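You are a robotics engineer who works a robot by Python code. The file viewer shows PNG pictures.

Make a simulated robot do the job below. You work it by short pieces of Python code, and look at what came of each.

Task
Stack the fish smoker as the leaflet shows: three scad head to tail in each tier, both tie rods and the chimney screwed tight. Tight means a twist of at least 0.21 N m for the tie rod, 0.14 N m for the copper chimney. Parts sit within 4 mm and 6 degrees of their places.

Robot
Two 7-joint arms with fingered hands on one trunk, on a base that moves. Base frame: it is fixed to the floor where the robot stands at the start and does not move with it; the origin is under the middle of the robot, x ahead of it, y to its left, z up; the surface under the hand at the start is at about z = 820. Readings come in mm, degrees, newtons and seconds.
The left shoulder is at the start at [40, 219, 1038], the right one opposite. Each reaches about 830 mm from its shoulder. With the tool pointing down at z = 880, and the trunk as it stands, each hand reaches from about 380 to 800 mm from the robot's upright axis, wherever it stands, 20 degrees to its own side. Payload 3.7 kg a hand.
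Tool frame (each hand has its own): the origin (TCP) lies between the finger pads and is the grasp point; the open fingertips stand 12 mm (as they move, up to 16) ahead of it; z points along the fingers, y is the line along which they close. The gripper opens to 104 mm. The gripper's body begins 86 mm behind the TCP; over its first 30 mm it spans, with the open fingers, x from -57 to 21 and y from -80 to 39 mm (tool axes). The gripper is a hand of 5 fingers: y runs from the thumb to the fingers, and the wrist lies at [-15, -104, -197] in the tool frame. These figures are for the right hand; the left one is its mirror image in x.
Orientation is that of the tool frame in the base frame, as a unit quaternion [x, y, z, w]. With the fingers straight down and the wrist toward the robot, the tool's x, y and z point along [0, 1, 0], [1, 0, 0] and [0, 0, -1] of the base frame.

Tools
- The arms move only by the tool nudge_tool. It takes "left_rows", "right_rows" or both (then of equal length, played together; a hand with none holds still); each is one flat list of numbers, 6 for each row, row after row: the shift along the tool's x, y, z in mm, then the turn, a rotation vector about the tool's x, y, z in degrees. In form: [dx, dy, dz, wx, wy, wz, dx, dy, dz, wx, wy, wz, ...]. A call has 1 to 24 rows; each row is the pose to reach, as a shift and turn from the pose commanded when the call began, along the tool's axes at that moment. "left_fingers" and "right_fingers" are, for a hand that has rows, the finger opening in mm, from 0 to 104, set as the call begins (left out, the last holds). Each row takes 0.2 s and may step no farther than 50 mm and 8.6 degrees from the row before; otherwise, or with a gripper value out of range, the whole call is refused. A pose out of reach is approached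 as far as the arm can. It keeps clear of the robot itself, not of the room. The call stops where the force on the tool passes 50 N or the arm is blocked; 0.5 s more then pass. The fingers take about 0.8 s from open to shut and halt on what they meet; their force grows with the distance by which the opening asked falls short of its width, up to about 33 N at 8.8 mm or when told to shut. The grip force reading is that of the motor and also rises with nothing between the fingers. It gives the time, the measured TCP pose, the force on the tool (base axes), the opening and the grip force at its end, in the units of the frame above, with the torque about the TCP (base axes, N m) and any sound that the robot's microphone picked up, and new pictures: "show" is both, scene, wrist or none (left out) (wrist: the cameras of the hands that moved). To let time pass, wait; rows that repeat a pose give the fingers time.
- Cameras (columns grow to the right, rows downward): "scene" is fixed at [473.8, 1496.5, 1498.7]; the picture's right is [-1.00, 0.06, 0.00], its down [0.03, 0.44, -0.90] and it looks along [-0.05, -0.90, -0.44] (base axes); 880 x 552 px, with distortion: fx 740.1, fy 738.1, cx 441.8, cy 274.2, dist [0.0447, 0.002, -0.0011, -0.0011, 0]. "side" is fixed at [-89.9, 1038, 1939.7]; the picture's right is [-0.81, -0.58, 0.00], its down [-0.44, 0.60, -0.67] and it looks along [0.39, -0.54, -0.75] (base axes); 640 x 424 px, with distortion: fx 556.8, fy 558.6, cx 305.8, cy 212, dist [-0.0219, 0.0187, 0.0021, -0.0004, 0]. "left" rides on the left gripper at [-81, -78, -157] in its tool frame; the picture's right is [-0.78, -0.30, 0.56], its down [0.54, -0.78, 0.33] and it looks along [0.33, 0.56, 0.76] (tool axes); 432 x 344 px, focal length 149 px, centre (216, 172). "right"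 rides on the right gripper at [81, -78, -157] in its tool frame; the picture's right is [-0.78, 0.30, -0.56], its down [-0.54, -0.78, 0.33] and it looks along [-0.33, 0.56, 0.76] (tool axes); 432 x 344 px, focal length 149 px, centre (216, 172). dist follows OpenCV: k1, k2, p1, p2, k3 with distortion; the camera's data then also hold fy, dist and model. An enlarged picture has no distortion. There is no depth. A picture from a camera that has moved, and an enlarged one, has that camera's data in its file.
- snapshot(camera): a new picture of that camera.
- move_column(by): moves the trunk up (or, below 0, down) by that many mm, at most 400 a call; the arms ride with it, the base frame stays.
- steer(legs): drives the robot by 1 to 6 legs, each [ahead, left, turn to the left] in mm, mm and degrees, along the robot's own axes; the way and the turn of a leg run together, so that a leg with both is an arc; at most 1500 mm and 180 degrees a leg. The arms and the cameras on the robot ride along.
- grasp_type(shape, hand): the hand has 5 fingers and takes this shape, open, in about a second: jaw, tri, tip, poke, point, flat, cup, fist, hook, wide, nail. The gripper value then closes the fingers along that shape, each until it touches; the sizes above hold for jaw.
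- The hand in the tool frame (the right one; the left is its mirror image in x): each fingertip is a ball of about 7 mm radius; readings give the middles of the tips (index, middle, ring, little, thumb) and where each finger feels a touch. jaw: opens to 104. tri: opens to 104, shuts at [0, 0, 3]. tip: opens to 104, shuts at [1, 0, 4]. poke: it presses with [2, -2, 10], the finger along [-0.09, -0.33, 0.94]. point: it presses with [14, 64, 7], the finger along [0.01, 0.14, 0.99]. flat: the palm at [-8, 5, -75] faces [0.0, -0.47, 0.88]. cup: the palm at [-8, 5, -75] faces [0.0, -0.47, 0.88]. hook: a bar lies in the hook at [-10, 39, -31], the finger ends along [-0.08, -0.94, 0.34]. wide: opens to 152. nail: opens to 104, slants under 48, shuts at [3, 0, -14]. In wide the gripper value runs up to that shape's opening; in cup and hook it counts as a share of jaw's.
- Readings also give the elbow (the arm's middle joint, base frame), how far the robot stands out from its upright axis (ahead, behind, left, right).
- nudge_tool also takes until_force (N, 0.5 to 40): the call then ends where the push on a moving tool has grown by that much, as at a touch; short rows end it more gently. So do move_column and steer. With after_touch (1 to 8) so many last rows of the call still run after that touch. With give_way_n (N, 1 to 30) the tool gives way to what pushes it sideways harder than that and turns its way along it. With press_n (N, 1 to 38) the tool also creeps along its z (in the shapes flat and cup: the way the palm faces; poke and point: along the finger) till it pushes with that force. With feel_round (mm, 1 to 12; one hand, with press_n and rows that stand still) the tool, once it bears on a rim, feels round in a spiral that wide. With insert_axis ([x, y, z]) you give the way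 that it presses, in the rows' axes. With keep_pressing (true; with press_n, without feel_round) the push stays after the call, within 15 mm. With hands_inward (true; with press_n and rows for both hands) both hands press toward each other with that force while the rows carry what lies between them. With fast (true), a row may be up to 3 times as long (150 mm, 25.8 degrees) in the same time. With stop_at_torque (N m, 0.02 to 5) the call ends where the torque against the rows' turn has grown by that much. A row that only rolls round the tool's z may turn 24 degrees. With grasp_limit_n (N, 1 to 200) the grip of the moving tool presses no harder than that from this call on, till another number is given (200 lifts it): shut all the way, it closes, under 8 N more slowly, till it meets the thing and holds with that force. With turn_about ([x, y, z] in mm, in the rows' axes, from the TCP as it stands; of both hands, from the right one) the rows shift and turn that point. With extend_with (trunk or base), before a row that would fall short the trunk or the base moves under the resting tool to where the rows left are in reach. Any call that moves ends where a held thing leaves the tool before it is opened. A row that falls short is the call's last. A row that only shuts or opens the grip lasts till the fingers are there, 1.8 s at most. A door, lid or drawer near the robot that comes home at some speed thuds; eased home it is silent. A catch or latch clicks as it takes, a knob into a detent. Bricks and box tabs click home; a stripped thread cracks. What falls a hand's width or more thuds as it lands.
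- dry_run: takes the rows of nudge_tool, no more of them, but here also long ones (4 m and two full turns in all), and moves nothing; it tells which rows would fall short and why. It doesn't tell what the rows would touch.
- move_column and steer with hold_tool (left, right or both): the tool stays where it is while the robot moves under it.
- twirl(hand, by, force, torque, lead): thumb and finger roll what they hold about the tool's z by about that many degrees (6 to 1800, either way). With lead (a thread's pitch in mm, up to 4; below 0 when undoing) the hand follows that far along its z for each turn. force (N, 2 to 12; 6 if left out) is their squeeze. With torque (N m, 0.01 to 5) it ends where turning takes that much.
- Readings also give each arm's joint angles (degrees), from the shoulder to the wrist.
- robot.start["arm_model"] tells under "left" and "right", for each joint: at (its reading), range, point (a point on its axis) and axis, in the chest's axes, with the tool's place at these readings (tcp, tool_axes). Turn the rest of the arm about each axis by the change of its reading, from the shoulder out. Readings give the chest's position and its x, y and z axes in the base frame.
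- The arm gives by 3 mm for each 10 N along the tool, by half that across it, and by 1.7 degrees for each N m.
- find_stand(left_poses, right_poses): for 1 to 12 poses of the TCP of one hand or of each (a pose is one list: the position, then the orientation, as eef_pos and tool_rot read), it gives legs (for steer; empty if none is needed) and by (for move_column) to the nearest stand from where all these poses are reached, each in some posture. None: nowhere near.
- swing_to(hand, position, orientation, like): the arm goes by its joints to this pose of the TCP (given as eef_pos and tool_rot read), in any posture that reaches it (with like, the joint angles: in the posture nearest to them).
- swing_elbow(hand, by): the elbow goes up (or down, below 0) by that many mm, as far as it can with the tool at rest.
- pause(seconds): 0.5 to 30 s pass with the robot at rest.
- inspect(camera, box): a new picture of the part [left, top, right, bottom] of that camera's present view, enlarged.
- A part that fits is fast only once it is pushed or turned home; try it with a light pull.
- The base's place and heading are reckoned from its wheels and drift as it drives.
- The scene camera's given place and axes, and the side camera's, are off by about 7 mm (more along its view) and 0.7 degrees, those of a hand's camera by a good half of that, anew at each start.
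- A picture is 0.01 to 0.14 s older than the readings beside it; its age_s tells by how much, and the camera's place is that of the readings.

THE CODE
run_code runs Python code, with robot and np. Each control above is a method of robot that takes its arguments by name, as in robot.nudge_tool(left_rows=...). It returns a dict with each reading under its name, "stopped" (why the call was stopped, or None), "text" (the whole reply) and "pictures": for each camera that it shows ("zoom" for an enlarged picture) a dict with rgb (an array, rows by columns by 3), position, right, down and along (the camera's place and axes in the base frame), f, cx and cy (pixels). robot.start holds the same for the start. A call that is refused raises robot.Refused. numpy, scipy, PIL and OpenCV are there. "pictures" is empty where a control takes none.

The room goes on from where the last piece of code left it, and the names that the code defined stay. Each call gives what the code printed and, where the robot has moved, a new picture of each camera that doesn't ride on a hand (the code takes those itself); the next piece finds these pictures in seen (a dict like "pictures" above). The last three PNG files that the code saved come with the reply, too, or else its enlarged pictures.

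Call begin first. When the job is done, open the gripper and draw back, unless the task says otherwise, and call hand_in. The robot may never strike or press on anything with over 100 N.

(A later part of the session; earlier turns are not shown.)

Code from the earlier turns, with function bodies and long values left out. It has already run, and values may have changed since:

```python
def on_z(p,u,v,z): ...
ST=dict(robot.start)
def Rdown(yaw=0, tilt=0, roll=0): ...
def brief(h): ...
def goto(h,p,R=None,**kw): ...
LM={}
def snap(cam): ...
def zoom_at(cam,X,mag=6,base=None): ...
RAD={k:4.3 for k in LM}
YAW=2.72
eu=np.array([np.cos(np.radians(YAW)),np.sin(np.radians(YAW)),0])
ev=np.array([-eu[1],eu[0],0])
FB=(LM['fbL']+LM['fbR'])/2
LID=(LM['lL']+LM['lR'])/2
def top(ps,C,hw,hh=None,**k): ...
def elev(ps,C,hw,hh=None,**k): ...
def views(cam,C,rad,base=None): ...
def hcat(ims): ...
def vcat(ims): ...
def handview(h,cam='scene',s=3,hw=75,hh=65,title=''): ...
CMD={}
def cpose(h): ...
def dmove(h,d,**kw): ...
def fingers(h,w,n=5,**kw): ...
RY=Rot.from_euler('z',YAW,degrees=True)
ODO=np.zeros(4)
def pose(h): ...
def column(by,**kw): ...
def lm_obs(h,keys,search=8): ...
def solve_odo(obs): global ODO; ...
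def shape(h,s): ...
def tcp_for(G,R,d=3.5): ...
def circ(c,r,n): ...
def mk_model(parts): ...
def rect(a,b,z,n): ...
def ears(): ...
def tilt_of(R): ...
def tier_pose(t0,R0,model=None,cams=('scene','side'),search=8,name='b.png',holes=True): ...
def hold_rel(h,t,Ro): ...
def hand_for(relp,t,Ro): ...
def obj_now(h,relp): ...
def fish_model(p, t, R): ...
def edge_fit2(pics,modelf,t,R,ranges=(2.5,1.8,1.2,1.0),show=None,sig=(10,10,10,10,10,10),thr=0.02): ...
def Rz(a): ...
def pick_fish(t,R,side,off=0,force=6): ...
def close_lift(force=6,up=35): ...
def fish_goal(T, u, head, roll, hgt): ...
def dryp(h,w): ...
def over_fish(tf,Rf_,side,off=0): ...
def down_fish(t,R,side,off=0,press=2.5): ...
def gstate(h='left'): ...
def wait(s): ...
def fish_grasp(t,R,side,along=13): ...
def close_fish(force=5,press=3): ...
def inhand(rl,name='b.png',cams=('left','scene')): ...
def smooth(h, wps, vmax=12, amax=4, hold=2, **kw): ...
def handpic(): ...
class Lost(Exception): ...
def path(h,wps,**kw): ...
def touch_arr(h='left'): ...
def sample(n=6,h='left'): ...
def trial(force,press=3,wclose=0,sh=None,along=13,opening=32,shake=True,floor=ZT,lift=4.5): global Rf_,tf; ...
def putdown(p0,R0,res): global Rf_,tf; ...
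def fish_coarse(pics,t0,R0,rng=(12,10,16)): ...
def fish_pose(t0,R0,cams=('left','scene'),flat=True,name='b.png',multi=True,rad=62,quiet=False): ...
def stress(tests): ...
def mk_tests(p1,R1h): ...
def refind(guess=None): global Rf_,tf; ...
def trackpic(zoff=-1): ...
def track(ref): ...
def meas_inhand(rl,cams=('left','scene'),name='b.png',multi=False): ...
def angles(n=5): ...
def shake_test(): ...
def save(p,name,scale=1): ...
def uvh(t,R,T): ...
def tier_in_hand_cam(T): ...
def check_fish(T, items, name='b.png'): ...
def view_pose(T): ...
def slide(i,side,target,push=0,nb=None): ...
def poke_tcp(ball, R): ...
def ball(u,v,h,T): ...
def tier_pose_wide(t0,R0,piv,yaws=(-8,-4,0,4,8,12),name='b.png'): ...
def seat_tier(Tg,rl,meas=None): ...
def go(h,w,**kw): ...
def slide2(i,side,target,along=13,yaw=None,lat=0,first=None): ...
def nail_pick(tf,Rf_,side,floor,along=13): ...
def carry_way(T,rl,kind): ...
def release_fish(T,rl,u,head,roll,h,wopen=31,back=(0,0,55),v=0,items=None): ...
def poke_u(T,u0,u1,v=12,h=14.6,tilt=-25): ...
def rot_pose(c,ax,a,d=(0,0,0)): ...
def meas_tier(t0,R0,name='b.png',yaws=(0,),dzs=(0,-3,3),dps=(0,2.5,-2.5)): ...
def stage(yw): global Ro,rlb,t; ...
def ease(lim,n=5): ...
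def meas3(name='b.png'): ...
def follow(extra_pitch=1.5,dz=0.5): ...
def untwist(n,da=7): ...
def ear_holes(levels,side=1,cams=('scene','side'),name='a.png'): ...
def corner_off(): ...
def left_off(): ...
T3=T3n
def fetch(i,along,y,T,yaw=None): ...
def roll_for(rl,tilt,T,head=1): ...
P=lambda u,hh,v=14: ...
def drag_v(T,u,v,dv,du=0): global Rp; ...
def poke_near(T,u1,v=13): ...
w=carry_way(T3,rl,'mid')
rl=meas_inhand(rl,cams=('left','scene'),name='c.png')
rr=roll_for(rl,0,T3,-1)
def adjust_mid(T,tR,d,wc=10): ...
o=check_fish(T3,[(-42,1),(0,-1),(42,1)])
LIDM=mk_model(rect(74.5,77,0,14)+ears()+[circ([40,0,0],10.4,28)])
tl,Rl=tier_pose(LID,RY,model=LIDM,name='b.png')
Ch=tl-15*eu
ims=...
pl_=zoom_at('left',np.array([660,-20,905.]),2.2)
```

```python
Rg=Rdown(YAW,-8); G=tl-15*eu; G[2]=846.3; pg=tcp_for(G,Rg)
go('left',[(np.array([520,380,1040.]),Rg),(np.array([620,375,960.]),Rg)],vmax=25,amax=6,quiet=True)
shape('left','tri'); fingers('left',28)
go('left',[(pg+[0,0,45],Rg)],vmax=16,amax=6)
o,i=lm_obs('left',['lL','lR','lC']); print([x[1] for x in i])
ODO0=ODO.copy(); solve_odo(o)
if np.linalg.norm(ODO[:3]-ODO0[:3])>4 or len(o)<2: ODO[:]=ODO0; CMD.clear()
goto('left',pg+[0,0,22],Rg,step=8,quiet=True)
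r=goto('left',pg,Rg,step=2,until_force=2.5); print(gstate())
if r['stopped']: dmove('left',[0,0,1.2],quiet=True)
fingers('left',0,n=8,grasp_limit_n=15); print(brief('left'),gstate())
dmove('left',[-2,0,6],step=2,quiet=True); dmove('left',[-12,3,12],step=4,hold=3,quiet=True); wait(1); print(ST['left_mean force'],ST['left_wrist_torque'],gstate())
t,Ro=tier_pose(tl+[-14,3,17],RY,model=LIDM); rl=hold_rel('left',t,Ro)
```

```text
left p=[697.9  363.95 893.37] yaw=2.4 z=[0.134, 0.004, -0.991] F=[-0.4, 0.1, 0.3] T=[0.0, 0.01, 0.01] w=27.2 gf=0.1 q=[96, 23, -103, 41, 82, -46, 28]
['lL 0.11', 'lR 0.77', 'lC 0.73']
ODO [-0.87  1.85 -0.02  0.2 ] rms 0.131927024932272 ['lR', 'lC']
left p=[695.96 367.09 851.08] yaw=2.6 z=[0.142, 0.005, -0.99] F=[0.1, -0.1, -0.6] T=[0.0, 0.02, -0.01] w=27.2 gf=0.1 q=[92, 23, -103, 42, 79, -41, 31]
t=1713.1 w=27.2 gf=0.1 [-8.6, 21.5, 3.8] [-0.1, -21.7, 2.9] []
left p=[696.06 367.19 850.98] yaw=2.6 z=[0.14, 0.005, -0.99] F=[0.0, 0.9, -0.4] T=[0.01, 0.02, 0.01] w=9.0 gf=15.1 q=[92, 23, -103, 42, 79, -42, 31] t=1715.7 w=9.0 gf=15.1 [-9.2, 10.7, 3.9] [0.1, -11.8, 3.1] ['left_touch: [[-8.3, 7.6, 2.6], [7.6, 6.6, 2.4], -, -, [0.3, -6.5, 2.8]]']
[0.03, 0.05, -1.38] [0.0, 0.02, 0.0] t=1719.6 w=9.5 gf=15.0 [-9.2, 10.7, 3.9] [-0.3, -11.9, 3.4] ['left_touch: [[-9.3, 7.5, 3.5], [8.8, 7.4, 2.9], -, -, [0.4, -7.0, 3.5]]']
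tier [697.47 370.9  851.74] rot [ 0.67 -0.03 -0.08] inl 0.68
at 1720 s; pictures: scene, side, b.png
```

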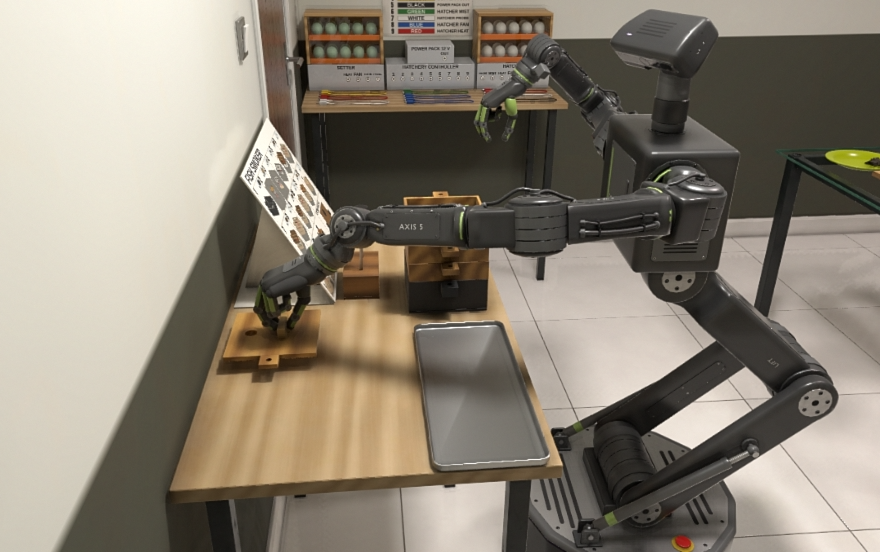

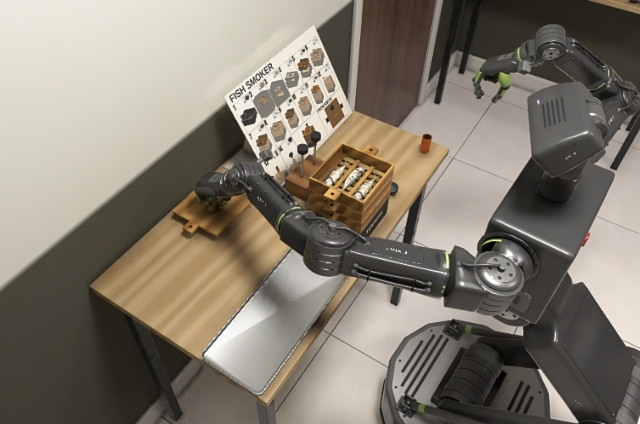

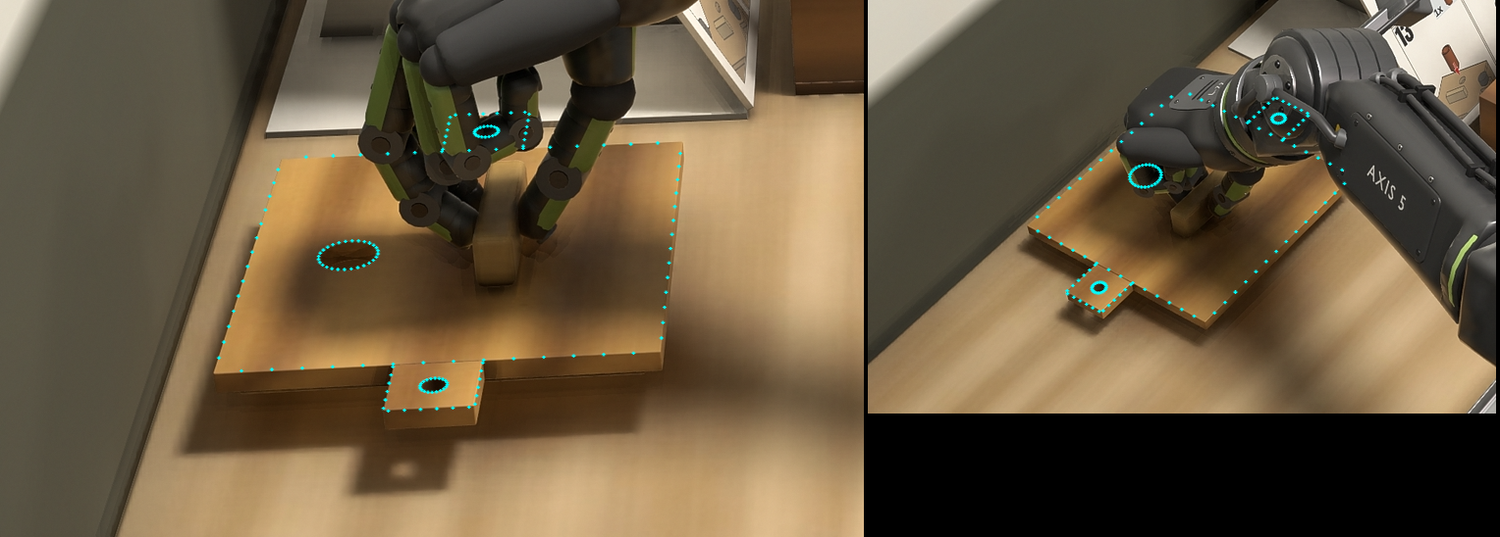

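```python
L4=np.array([FB[0]+0.1,FB[1]+0.1,T3[2]+8.0])
go('left',[hand_for(rl,np.array([620,420,885.]),RY),hand_for(rl,np.array([520,440,1000.]),RY),hand_for(rl,np.array([470,420,1045.]),RY)],vmax=16,amax=3); print(gstate())
t,Ro=tier_pose(*obj_now('left',rl),model=LIDM,name='c.png'); e=t-obj_now('left',rl)[0]; print(e); assert np.linalg.norm(e)<4 and np.abs(tilt_of(Ro)).max()<3
rl=hold_rel('left',t,Ro)
go('left',[hand_for(rl,L4+[20,110,36],RY),hand_for(rl,L4+[0,0,30],RY),hand_for(rl,L4+[0,0,16],RY)],vmax=14,amax=3); print(gstate())
t,Ro=tier_pose(*obj_now('left',rl),model=LIDM); print(t-L4); print(corner_off(),left_off())
```

```text
left p=[ 453.77  419.74 1062.18] yaw=3.2 z=[0.143, -0.003, -0.99] F=[0.2, -0.3, -2.2] T=[0.02, 0.03, 0.01] w=9.5 gf=15.3 q=[128, 63, -103, 107, 80, -74, 48]
t=1725.9 w=9.5 gf=15.3 [-9.2, 10.7, 3.9] [-0.7, -12.1, 3.0] ['left_touch: [[-9.3, 6.9, 3.3], [8.8, 7.0, 2.9], -, -, [-0.3, -7.2, 2.7]]']
tier [ 469.87  419.08 1045.23] rot [ 0.62 -0.09  0.64] inl 0.72
[ 0.18 -0.88  0.02]
left p=[ 376.6   184.37 1040.98] yaw=2.4 z=[0.143, -0.015, -0.99] F=[-0.1, -0.1, -0.6] T=[0.01, 0.05, 0.02] w=9.4 gf=14.7 q=[130, 32, -99, 120, 80, -82, 92]
t=1731.8 w=9.4 gf=14.7 [-9.2, 10.7, 3.9] [0.9, -12.3, 3.4] ['left_touch: [[-8.5, 7.3, 3.8], [7.1, 7.4, 2.9], -, -, [-0.5, -6.8, 2.9]]']
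tier [ 392.06  184.49 1025.37] rot [-0.11 -0.05 -0.19] inl 0.75
[-0.06  0.76 15.63]
[ 0.   -0.98 -0.48 -0.39] Lu [-0.7  0.4  0.6] Lv [0.1 0.1 0.2]
at 1732 s; pictures: scene, side, c.png, b.png
```

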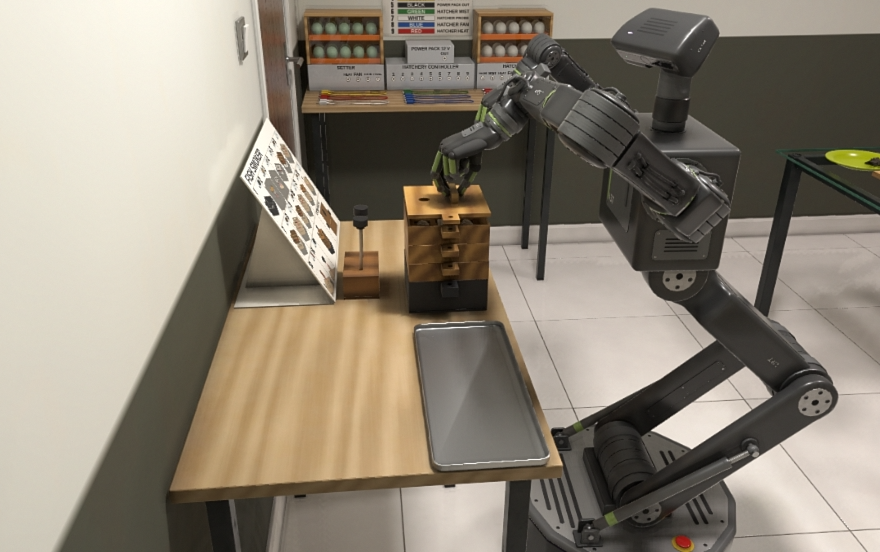

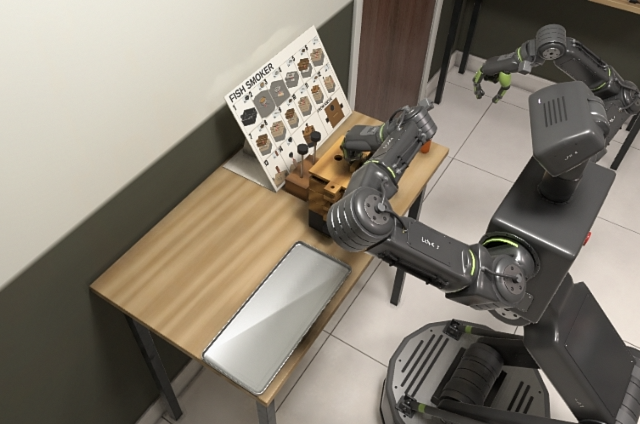

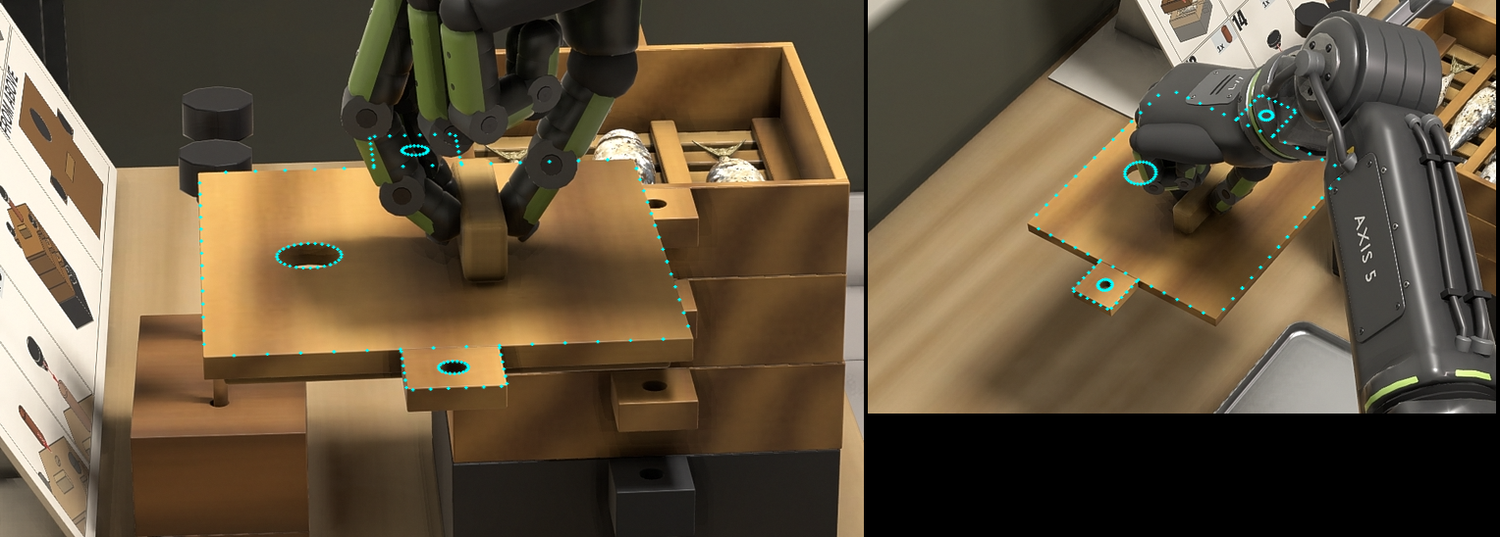

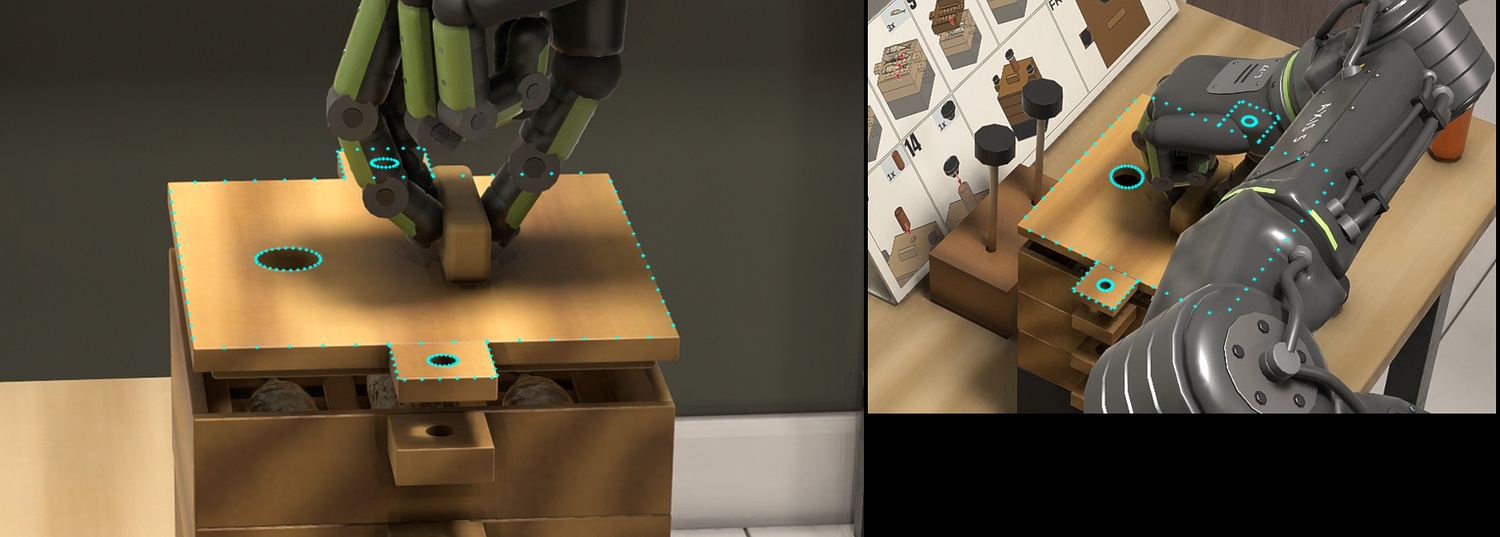

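```python
rl=hold_rel('left',t,Ro)
t,Ro,rl=seat_tier(L4,rl,meas=lambda: tier_pose(*obj_now('left',rl),model=LIDM))
wait(1); print(ST['left_mean force'],ST['left_wrist_torque'])
```

```text
tier [ 392.09  183.17 1016.86] rot [-0.08 -0.13 -0.18] inl 0.75
off [-0.04 -0.56  7.12]
  > stopped in row 8 (left hand): the force on the tool changed by as much as was asked; the commanded pose now lies on the row's line, as far along as the tool got
STOPPED: stopped in row 8 (left hand): the force on the tool changed by as much as was asked; the commanded pose now lies on the row's line, as far along as the tool got
left p=[ 378.2   182.97 1026.78] yaw=2.9 z=[0.142, -0.016, -0.99] F=[-1.2, -0.4, 0.6] T=[-0.04, 0.04, 0.04] w=9.2 gf=15.1 q=[128, 31, -100, 122, 78, -82, 94]
t=1736.1 w=9.2 gf=15.1 [-9.2, 10.7, 3.9] [0.0, -12.4, 2.3] ['left_touch: [[-9.6, 5.6, 2.3], [9.2, 5.7, 3.2], -, -, [0.4, -8.0, 4.7]]']
tier [ 392.46  183.35 1010.03] rot [-0.18  0.22  0.23] inl 0.72
off [ 0.33 -0.37  0.29]
[-0.36, -0.37, 0.17] [0.03, 0.04, 0.0]
at 1737 s; pictures: scene, side, b.png
```

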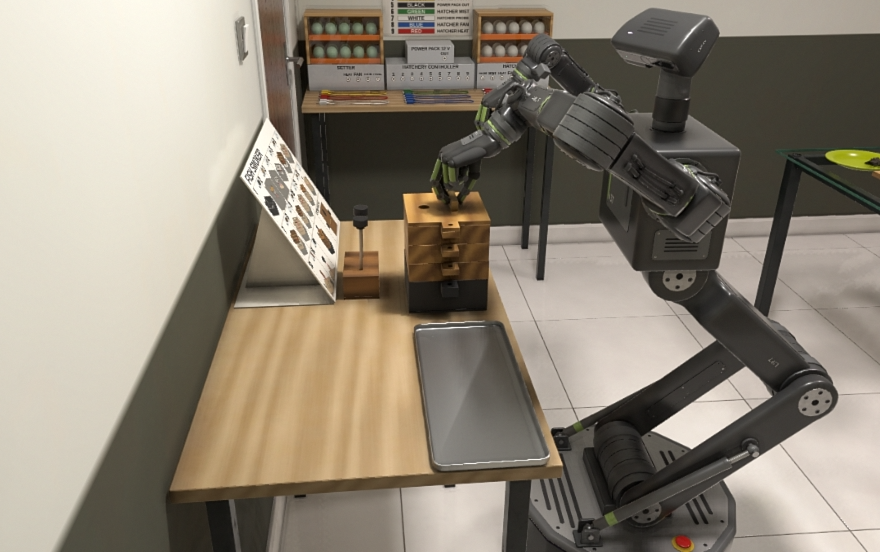

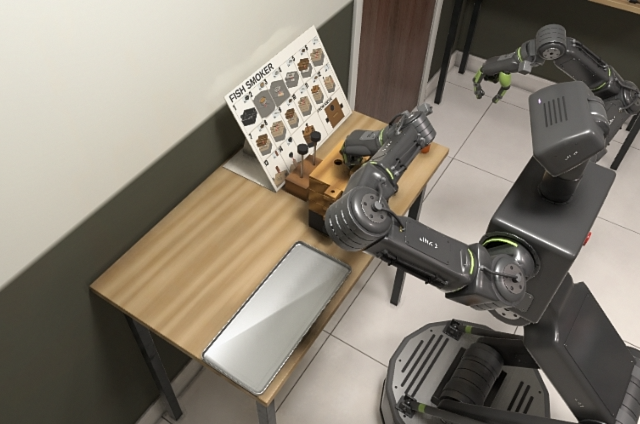

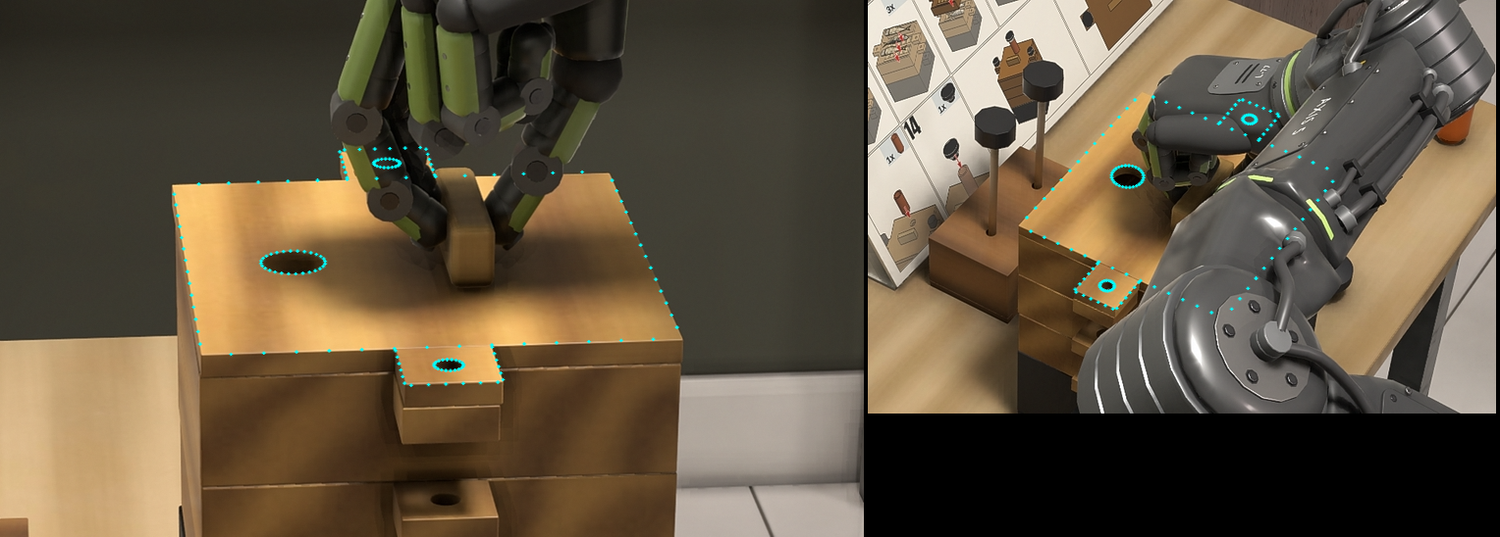

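```python
fingers('left',28,n=7); dmove('left',[0,0,40],step=8,until_force=3,quiet=True)
go('left',[(np.array([450,300,1090.]),Rdown(YAW)),(np.array([470,420,1070.]),Rdown(-20))],vmax=22,amax=6,quiet=True)
tL,RL=tier_pose(L4,RY,model=LIDM); print(tL-FB); print(corner_off(),left_off())
Cr=np.array([556,135,925.])
pr={c:views(c,Cr,80)[1] for c in ('scene','side')}
save(hcat([pr['scene']['rgb'],pr['side']['rgb']]),'a.png')
```

```text
tier [ 392.31  183.27 1009.76] rot [-0.02 -0.36  0.16] inl 0.88
[  0.29  -0.36 119.13]
[ 0.   -0.98 -0.47 -0.41] Lu [-0.7  0.3  2.9] Lv [ 0.1  0.  -0.9]
at 1746 s; pictures: scene, side, b.png, a.png
```

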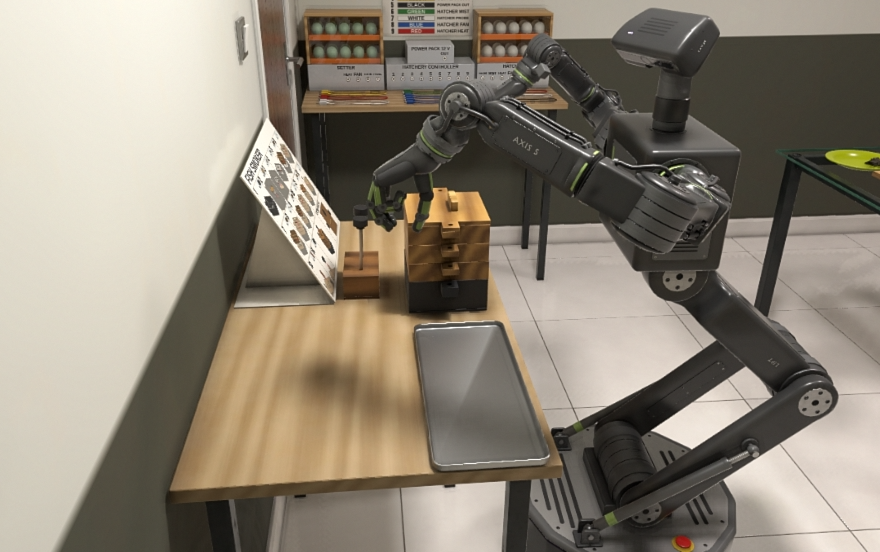

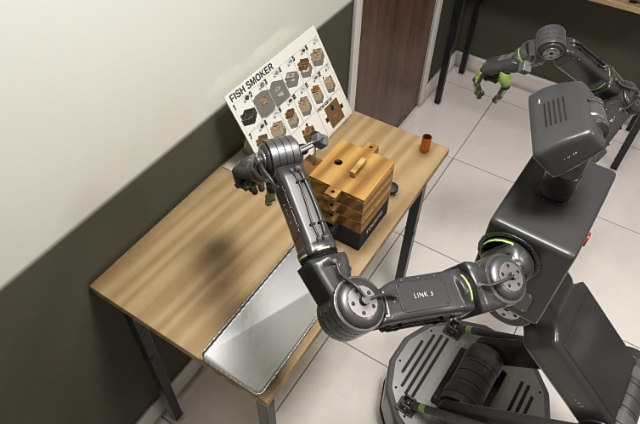

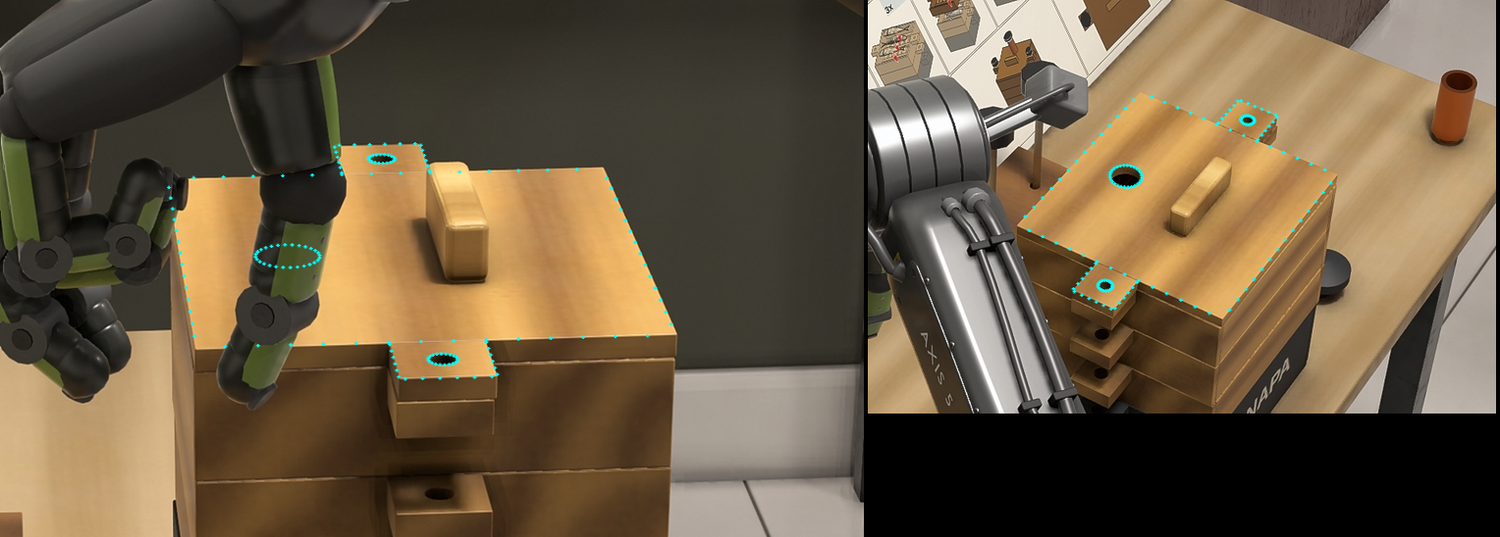

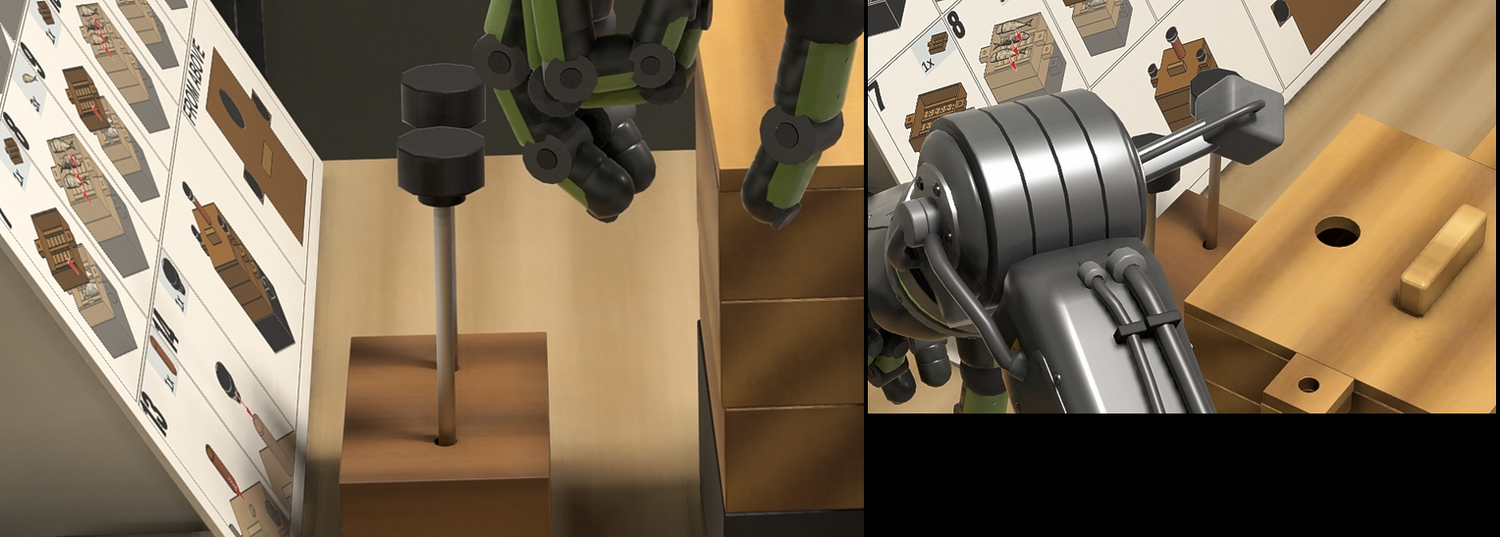

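```python
go('left',[(np.array([450,540,960.]),Rdown(0))],vmax=25,amax=6,quiet=True)
pr={c:views(c,Cr,70)[1] for c in ('scene','side')}
save(hcat([pr['scene']['rgb'],pr['side']['rgb']]),'a.png')
ims=[]
for c0 in ((555,165),(557,105)):
    X=np.array([*c0,980.]); ims.append(vcat([top(views(c,X,25),X,24,s=7,title=c) for c in('scene','side')]))
X=np.array([555,165,970.]); ims.append(elev(views('scene',X,25),X,24,48,s=7))
save(hcat(ims),'b.png')
```

```text
at 1749 s; pictures: scene, side, a.png, b.png
```

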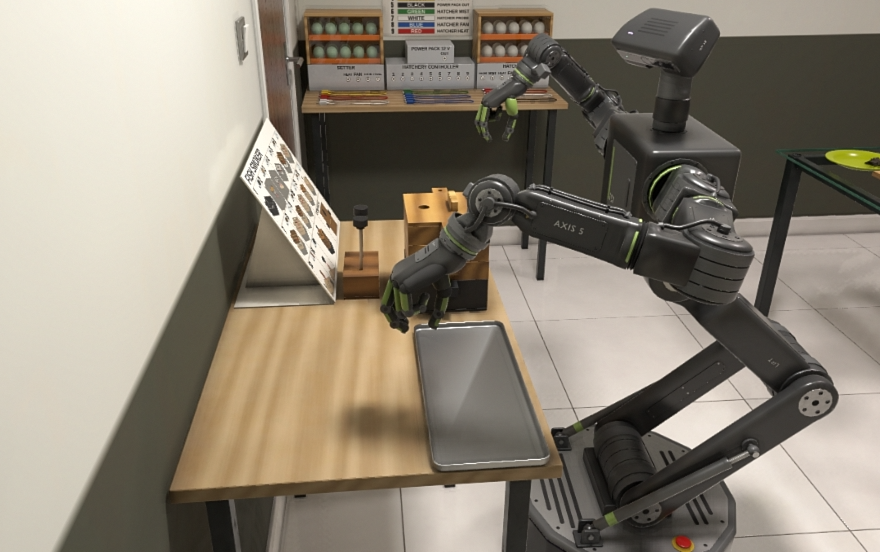

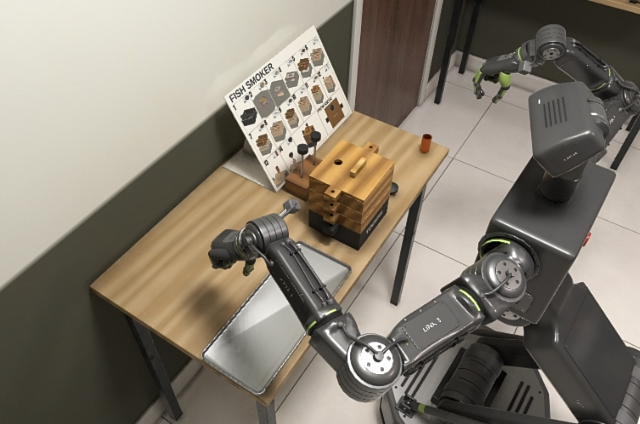

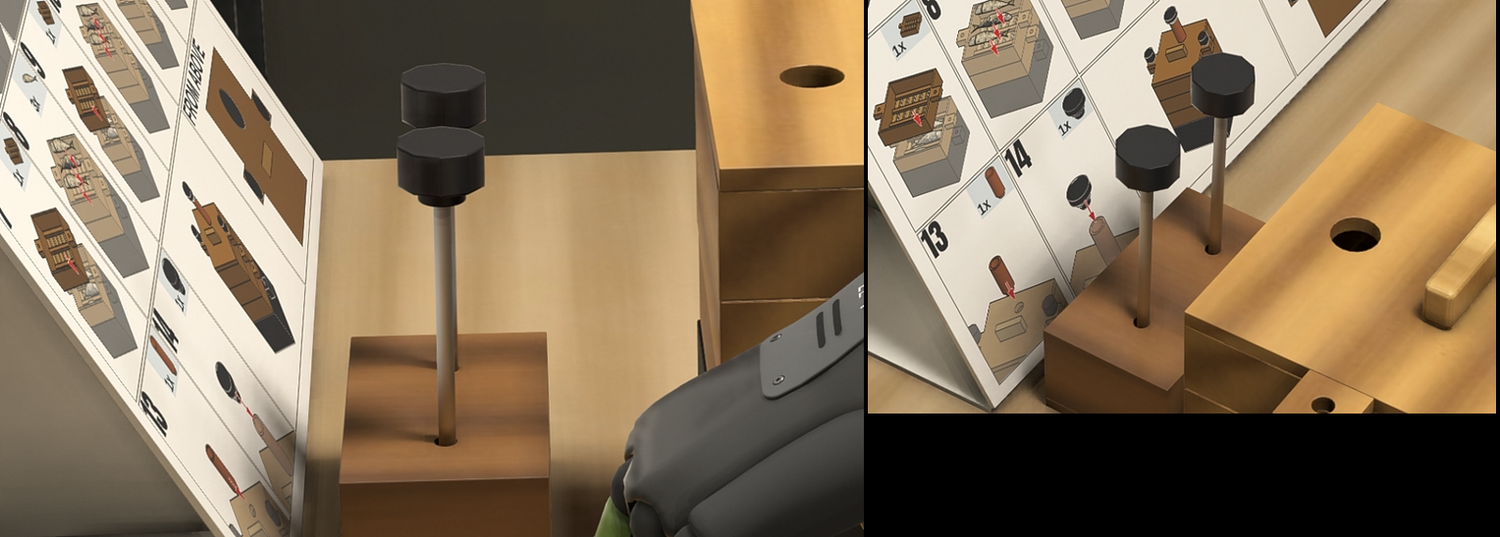

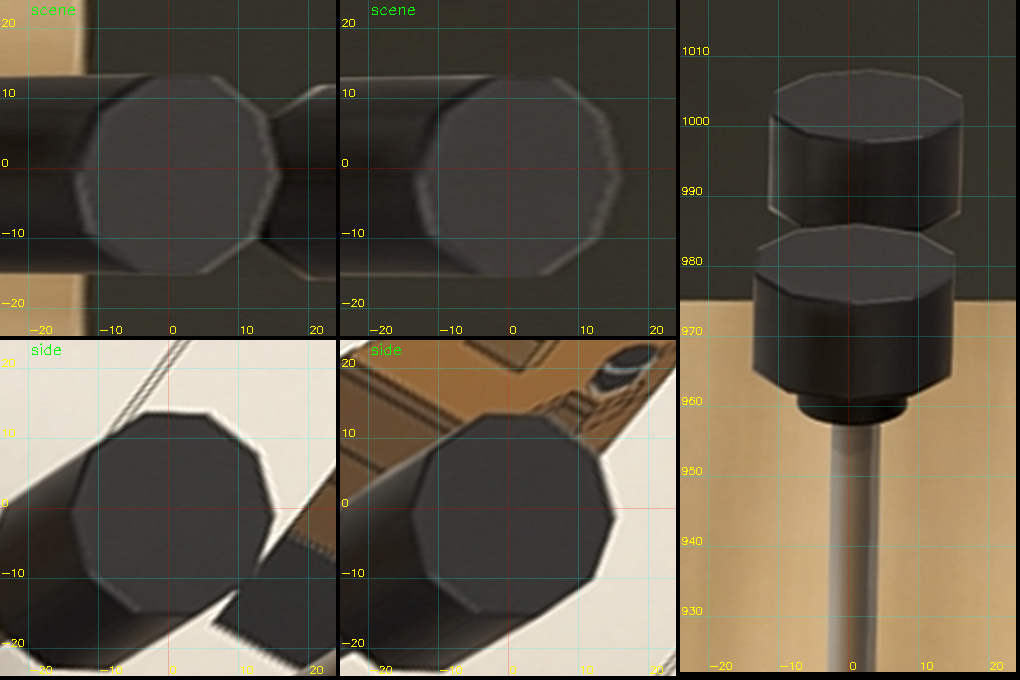

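```python
ROD=[np.array([554.2,164.3,980.3]),np.array([556.1,104.1,980.3])]
go('left',[(np.array([300,640,930.]),Rdown(10))],vmax=25,amax=6)
column(100)
go('left',[(np.array([300,640,930.]),Rdown(10))],vmax=25,amax=6,quiet=True)
HL=tL+RL.apply([0,92,0]); HR=tL+RL.apply([0,-92,0]); print(HL,HR,brief('right'))
for yw in (0,25,45):
    Rr=Rdown(yw)
    print(yw,'rod0',dryp('right',[(np.array([480,-50,1100.]),Rr),(ROD[0]+[0,0,60],Rr),(ROD[0],Rr),(ROD[0]+[0,0,200],Rr),(HL+[0,0,165],Rr),(HL+[0,0,15],Rr)])[:150])
    print(yw,'rod1',dryp('right',[(np.array([480,-50,1100.]),Rr),(ROD[1]+[0,0,60],Rr),(ROD[1],Rr),(ROD[1]+[0,0,200],Rr),(HR+[0,0,165],Rr),(HR+[0,0,15],Rr)])[:150])
```

```text
left p=[300.79 641.71 930.08] yaw=9.9 z=[0.004, -0.001, -1.0] F=[0.0, -0.2, -0.1] T=[-0.03, -0.02, 0.04] w=27.9 gf=0.0 q=[116, 106, -96, 112, 80, -74, 16]
None [-58.8, 117.1, 1159.9]
[ 387.69  275.15 1009.72] [ 396.93   91.38 1009.8 ] right p=[ 238.56 -263.42 1122.38] yaw=0.0 z=[0.004, -0.001, -1.0] F=[0.0, -0.3, 0.4] T=[-0.01, 0.01, 0.01] w=26.3 gf=0.0 q=[120, 100, -76, 132, 96, -95, 32]
0 rod0 every row is in reach
0 rod1 every row is in reach
25 rod0 every row is in reach
25 rod1 every row is in reach
45 rod0 every row is in reach
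45 rod1 every row is in reach
at 1756 s; pictures: scene, side
```

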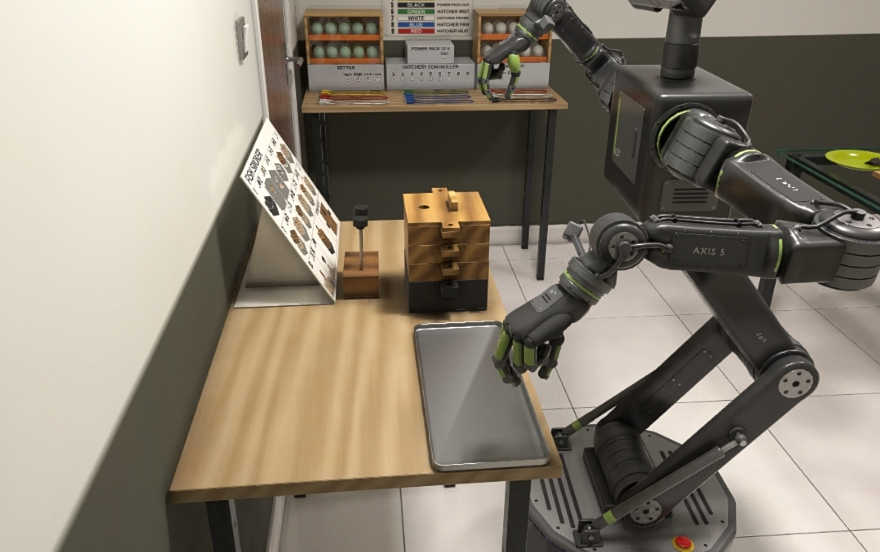

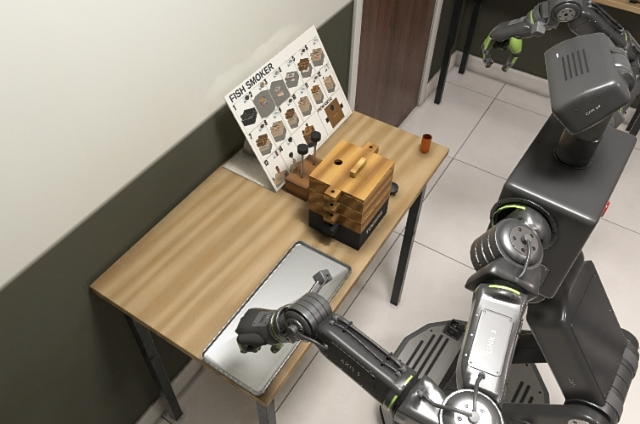

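```python
Rr=Rdown(YAW+36)
fingers('right',44)
go('right',[(np.array([400,-130,1120.]),Rdown(20)),(np.array([530,40,1080.]),Rr),(ROD[1]+[0,0,45],Rr)],vmax=28,amax=6)
LM['hL']=HL.copy(); LM['hR']=HR.copy(); LM['hC']=tL+RL.apply([40,0,0]); RAD.update(hL=4.3,hR=4.3,hC=10.3)
o,i=lm_obs('right',['hL','hR','hC']); print([x[1] for x in i])
for X,z,uv,k in o: print(k,on_z(z,uv[0],uv[1],X[2])-X)
X=ROD[1]; save(hcat([top(views('right',X,25),X,24,s=7),np.asarray(snap('right')['rgb']).astype(np.uint8),handview('right')]),'a.png')
```

```text
right p=[ 555.97  106.6  1025.68] yaw=38.6 z=[-0.002, 0.001, -1.0] F=[-0.5, -0.9, -0.7] T=[-0.04, 0.03, -0.02] w=42.9 gf=0.1 q=[96, 20, -89, 70, 86, -59, 15]
['hR 0.48', 'hC 0.63']
at 1764 s; pictures: scene, side, a.png
```

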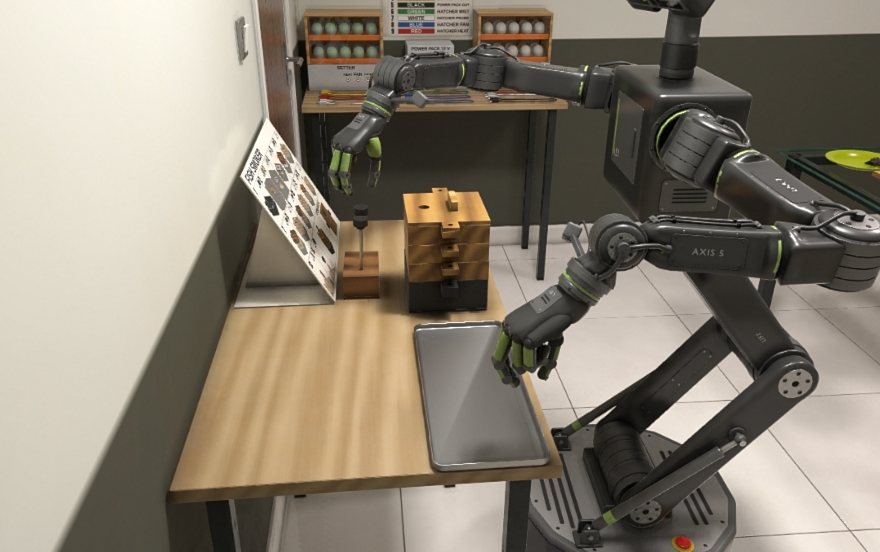

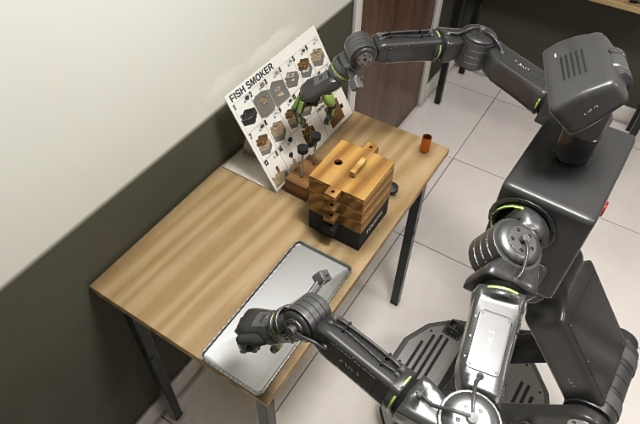

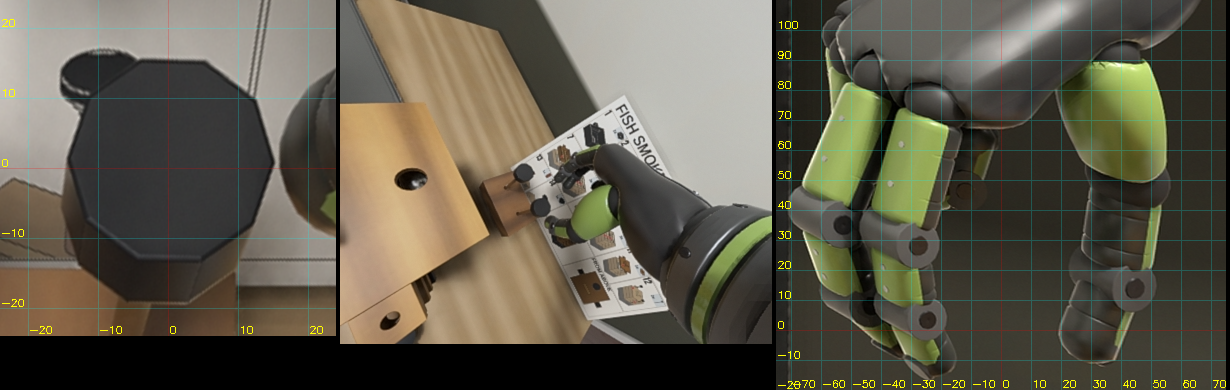

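```python
G=ROD[1]+[0.8,-0.2,-7.2]; pg=tcp_for(G,Rr); CMD.pop('right',None)
goto('right',pg+[0,0,18],Rr,step=8,quiet=True)
r=goto('right',pg,Rr,step=2.5,until_force=2.5); assert not r['stopped']
fingers('right',15,n=8,grasp_limit_n=10); print(brief('right'),gstate('right'),ST['right_mean force'])
r=dmove('right',[0,0,20],step=2.5,until_force=3.5); print(gstate('right'))
if not r['stopped']: r=dmove('right',[0,0,42],step=5,until_force=3.5); print(gstate('right'))
wait(1); print(ST['right_mean force'])
X=pose('right')[0]-[0,0,75]; save(hcat([views(c,X,85)[1]['rgb'] for c in('scene','side')]),'a.png')
```

```text
right p=[557.38 103.9  975.78] yaw=38.6 z=[-0.002, 0.001, -1.0] F=[0.1, 0.0, 0.1] T=[0.0, -0.01, 0.0] w=42.9 gf=0.0 q=[92, 20, -90, 71, 82, -55, 16]
right p=[557.38 103.8  975.88] yaw=38.6 z=[-0.002, 0.001, -1.0] F=[0.1, 0.2, 0.6] T=[0.02, 0.01, 0.04] w=23.1 gf=10.3 q=[92, 20, -90, 71, 82, -55, 16] t=1769.2 w=23.1 gf=10.3 [8.7, 19.0, 3.3] [-0.7, -19.1, 3.3] ['right_touch: [[7.0, 13.4, 3.9], [-6.3, 13.9, 4.1], -, -, [-1.3, -13.6, 3.3]]'] [-0.2, 0.02, -0.11]
right p=[558.18 103.91 996.18] yaw=38.6 z=[-0.002, 0.001, -1.0] F=[0.9, 0.1, -0.7] T=[-0.01, 0.0, 0.01] w=23.1 gf=9.8 q=[93, 20, -89, 71, 83, -57, 15]
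t=1771.3 w=23.1 gf=9.8 [8.7, 19.0, 3.3] [-0.7, -19.1, 3.3] ['right_touch: [[6.8, 14.3, 4.0], [-6.1, 13.6, 3.6], -, -, [-1.0, -14.0, 2.8]]']
right p=[ 557.98  104.   1038.48] yaw=38.6 z=[-0.002, 0.001, -1.0] F=[-0.2, -0.9, 0.5] T=[0.0, 0.0, 0.01] w=23.1 gf=10.6 q=[97, 20, -87, 70, 86, -61, 14]
t=1773.5 w=23.1 gf=10.6 [8.7, 19.0, 3.3] [-0.7, -19.1, 3.3] ['right_touch: [[6.2, 14.1, 3.3], [-6.5, 14.2, 4.1], -, -, [-1.2, -13.7, 3.4]]']
[-0.01, -0.19, -0.36]
at 1774 s; pictures: scene, side, a.png
```

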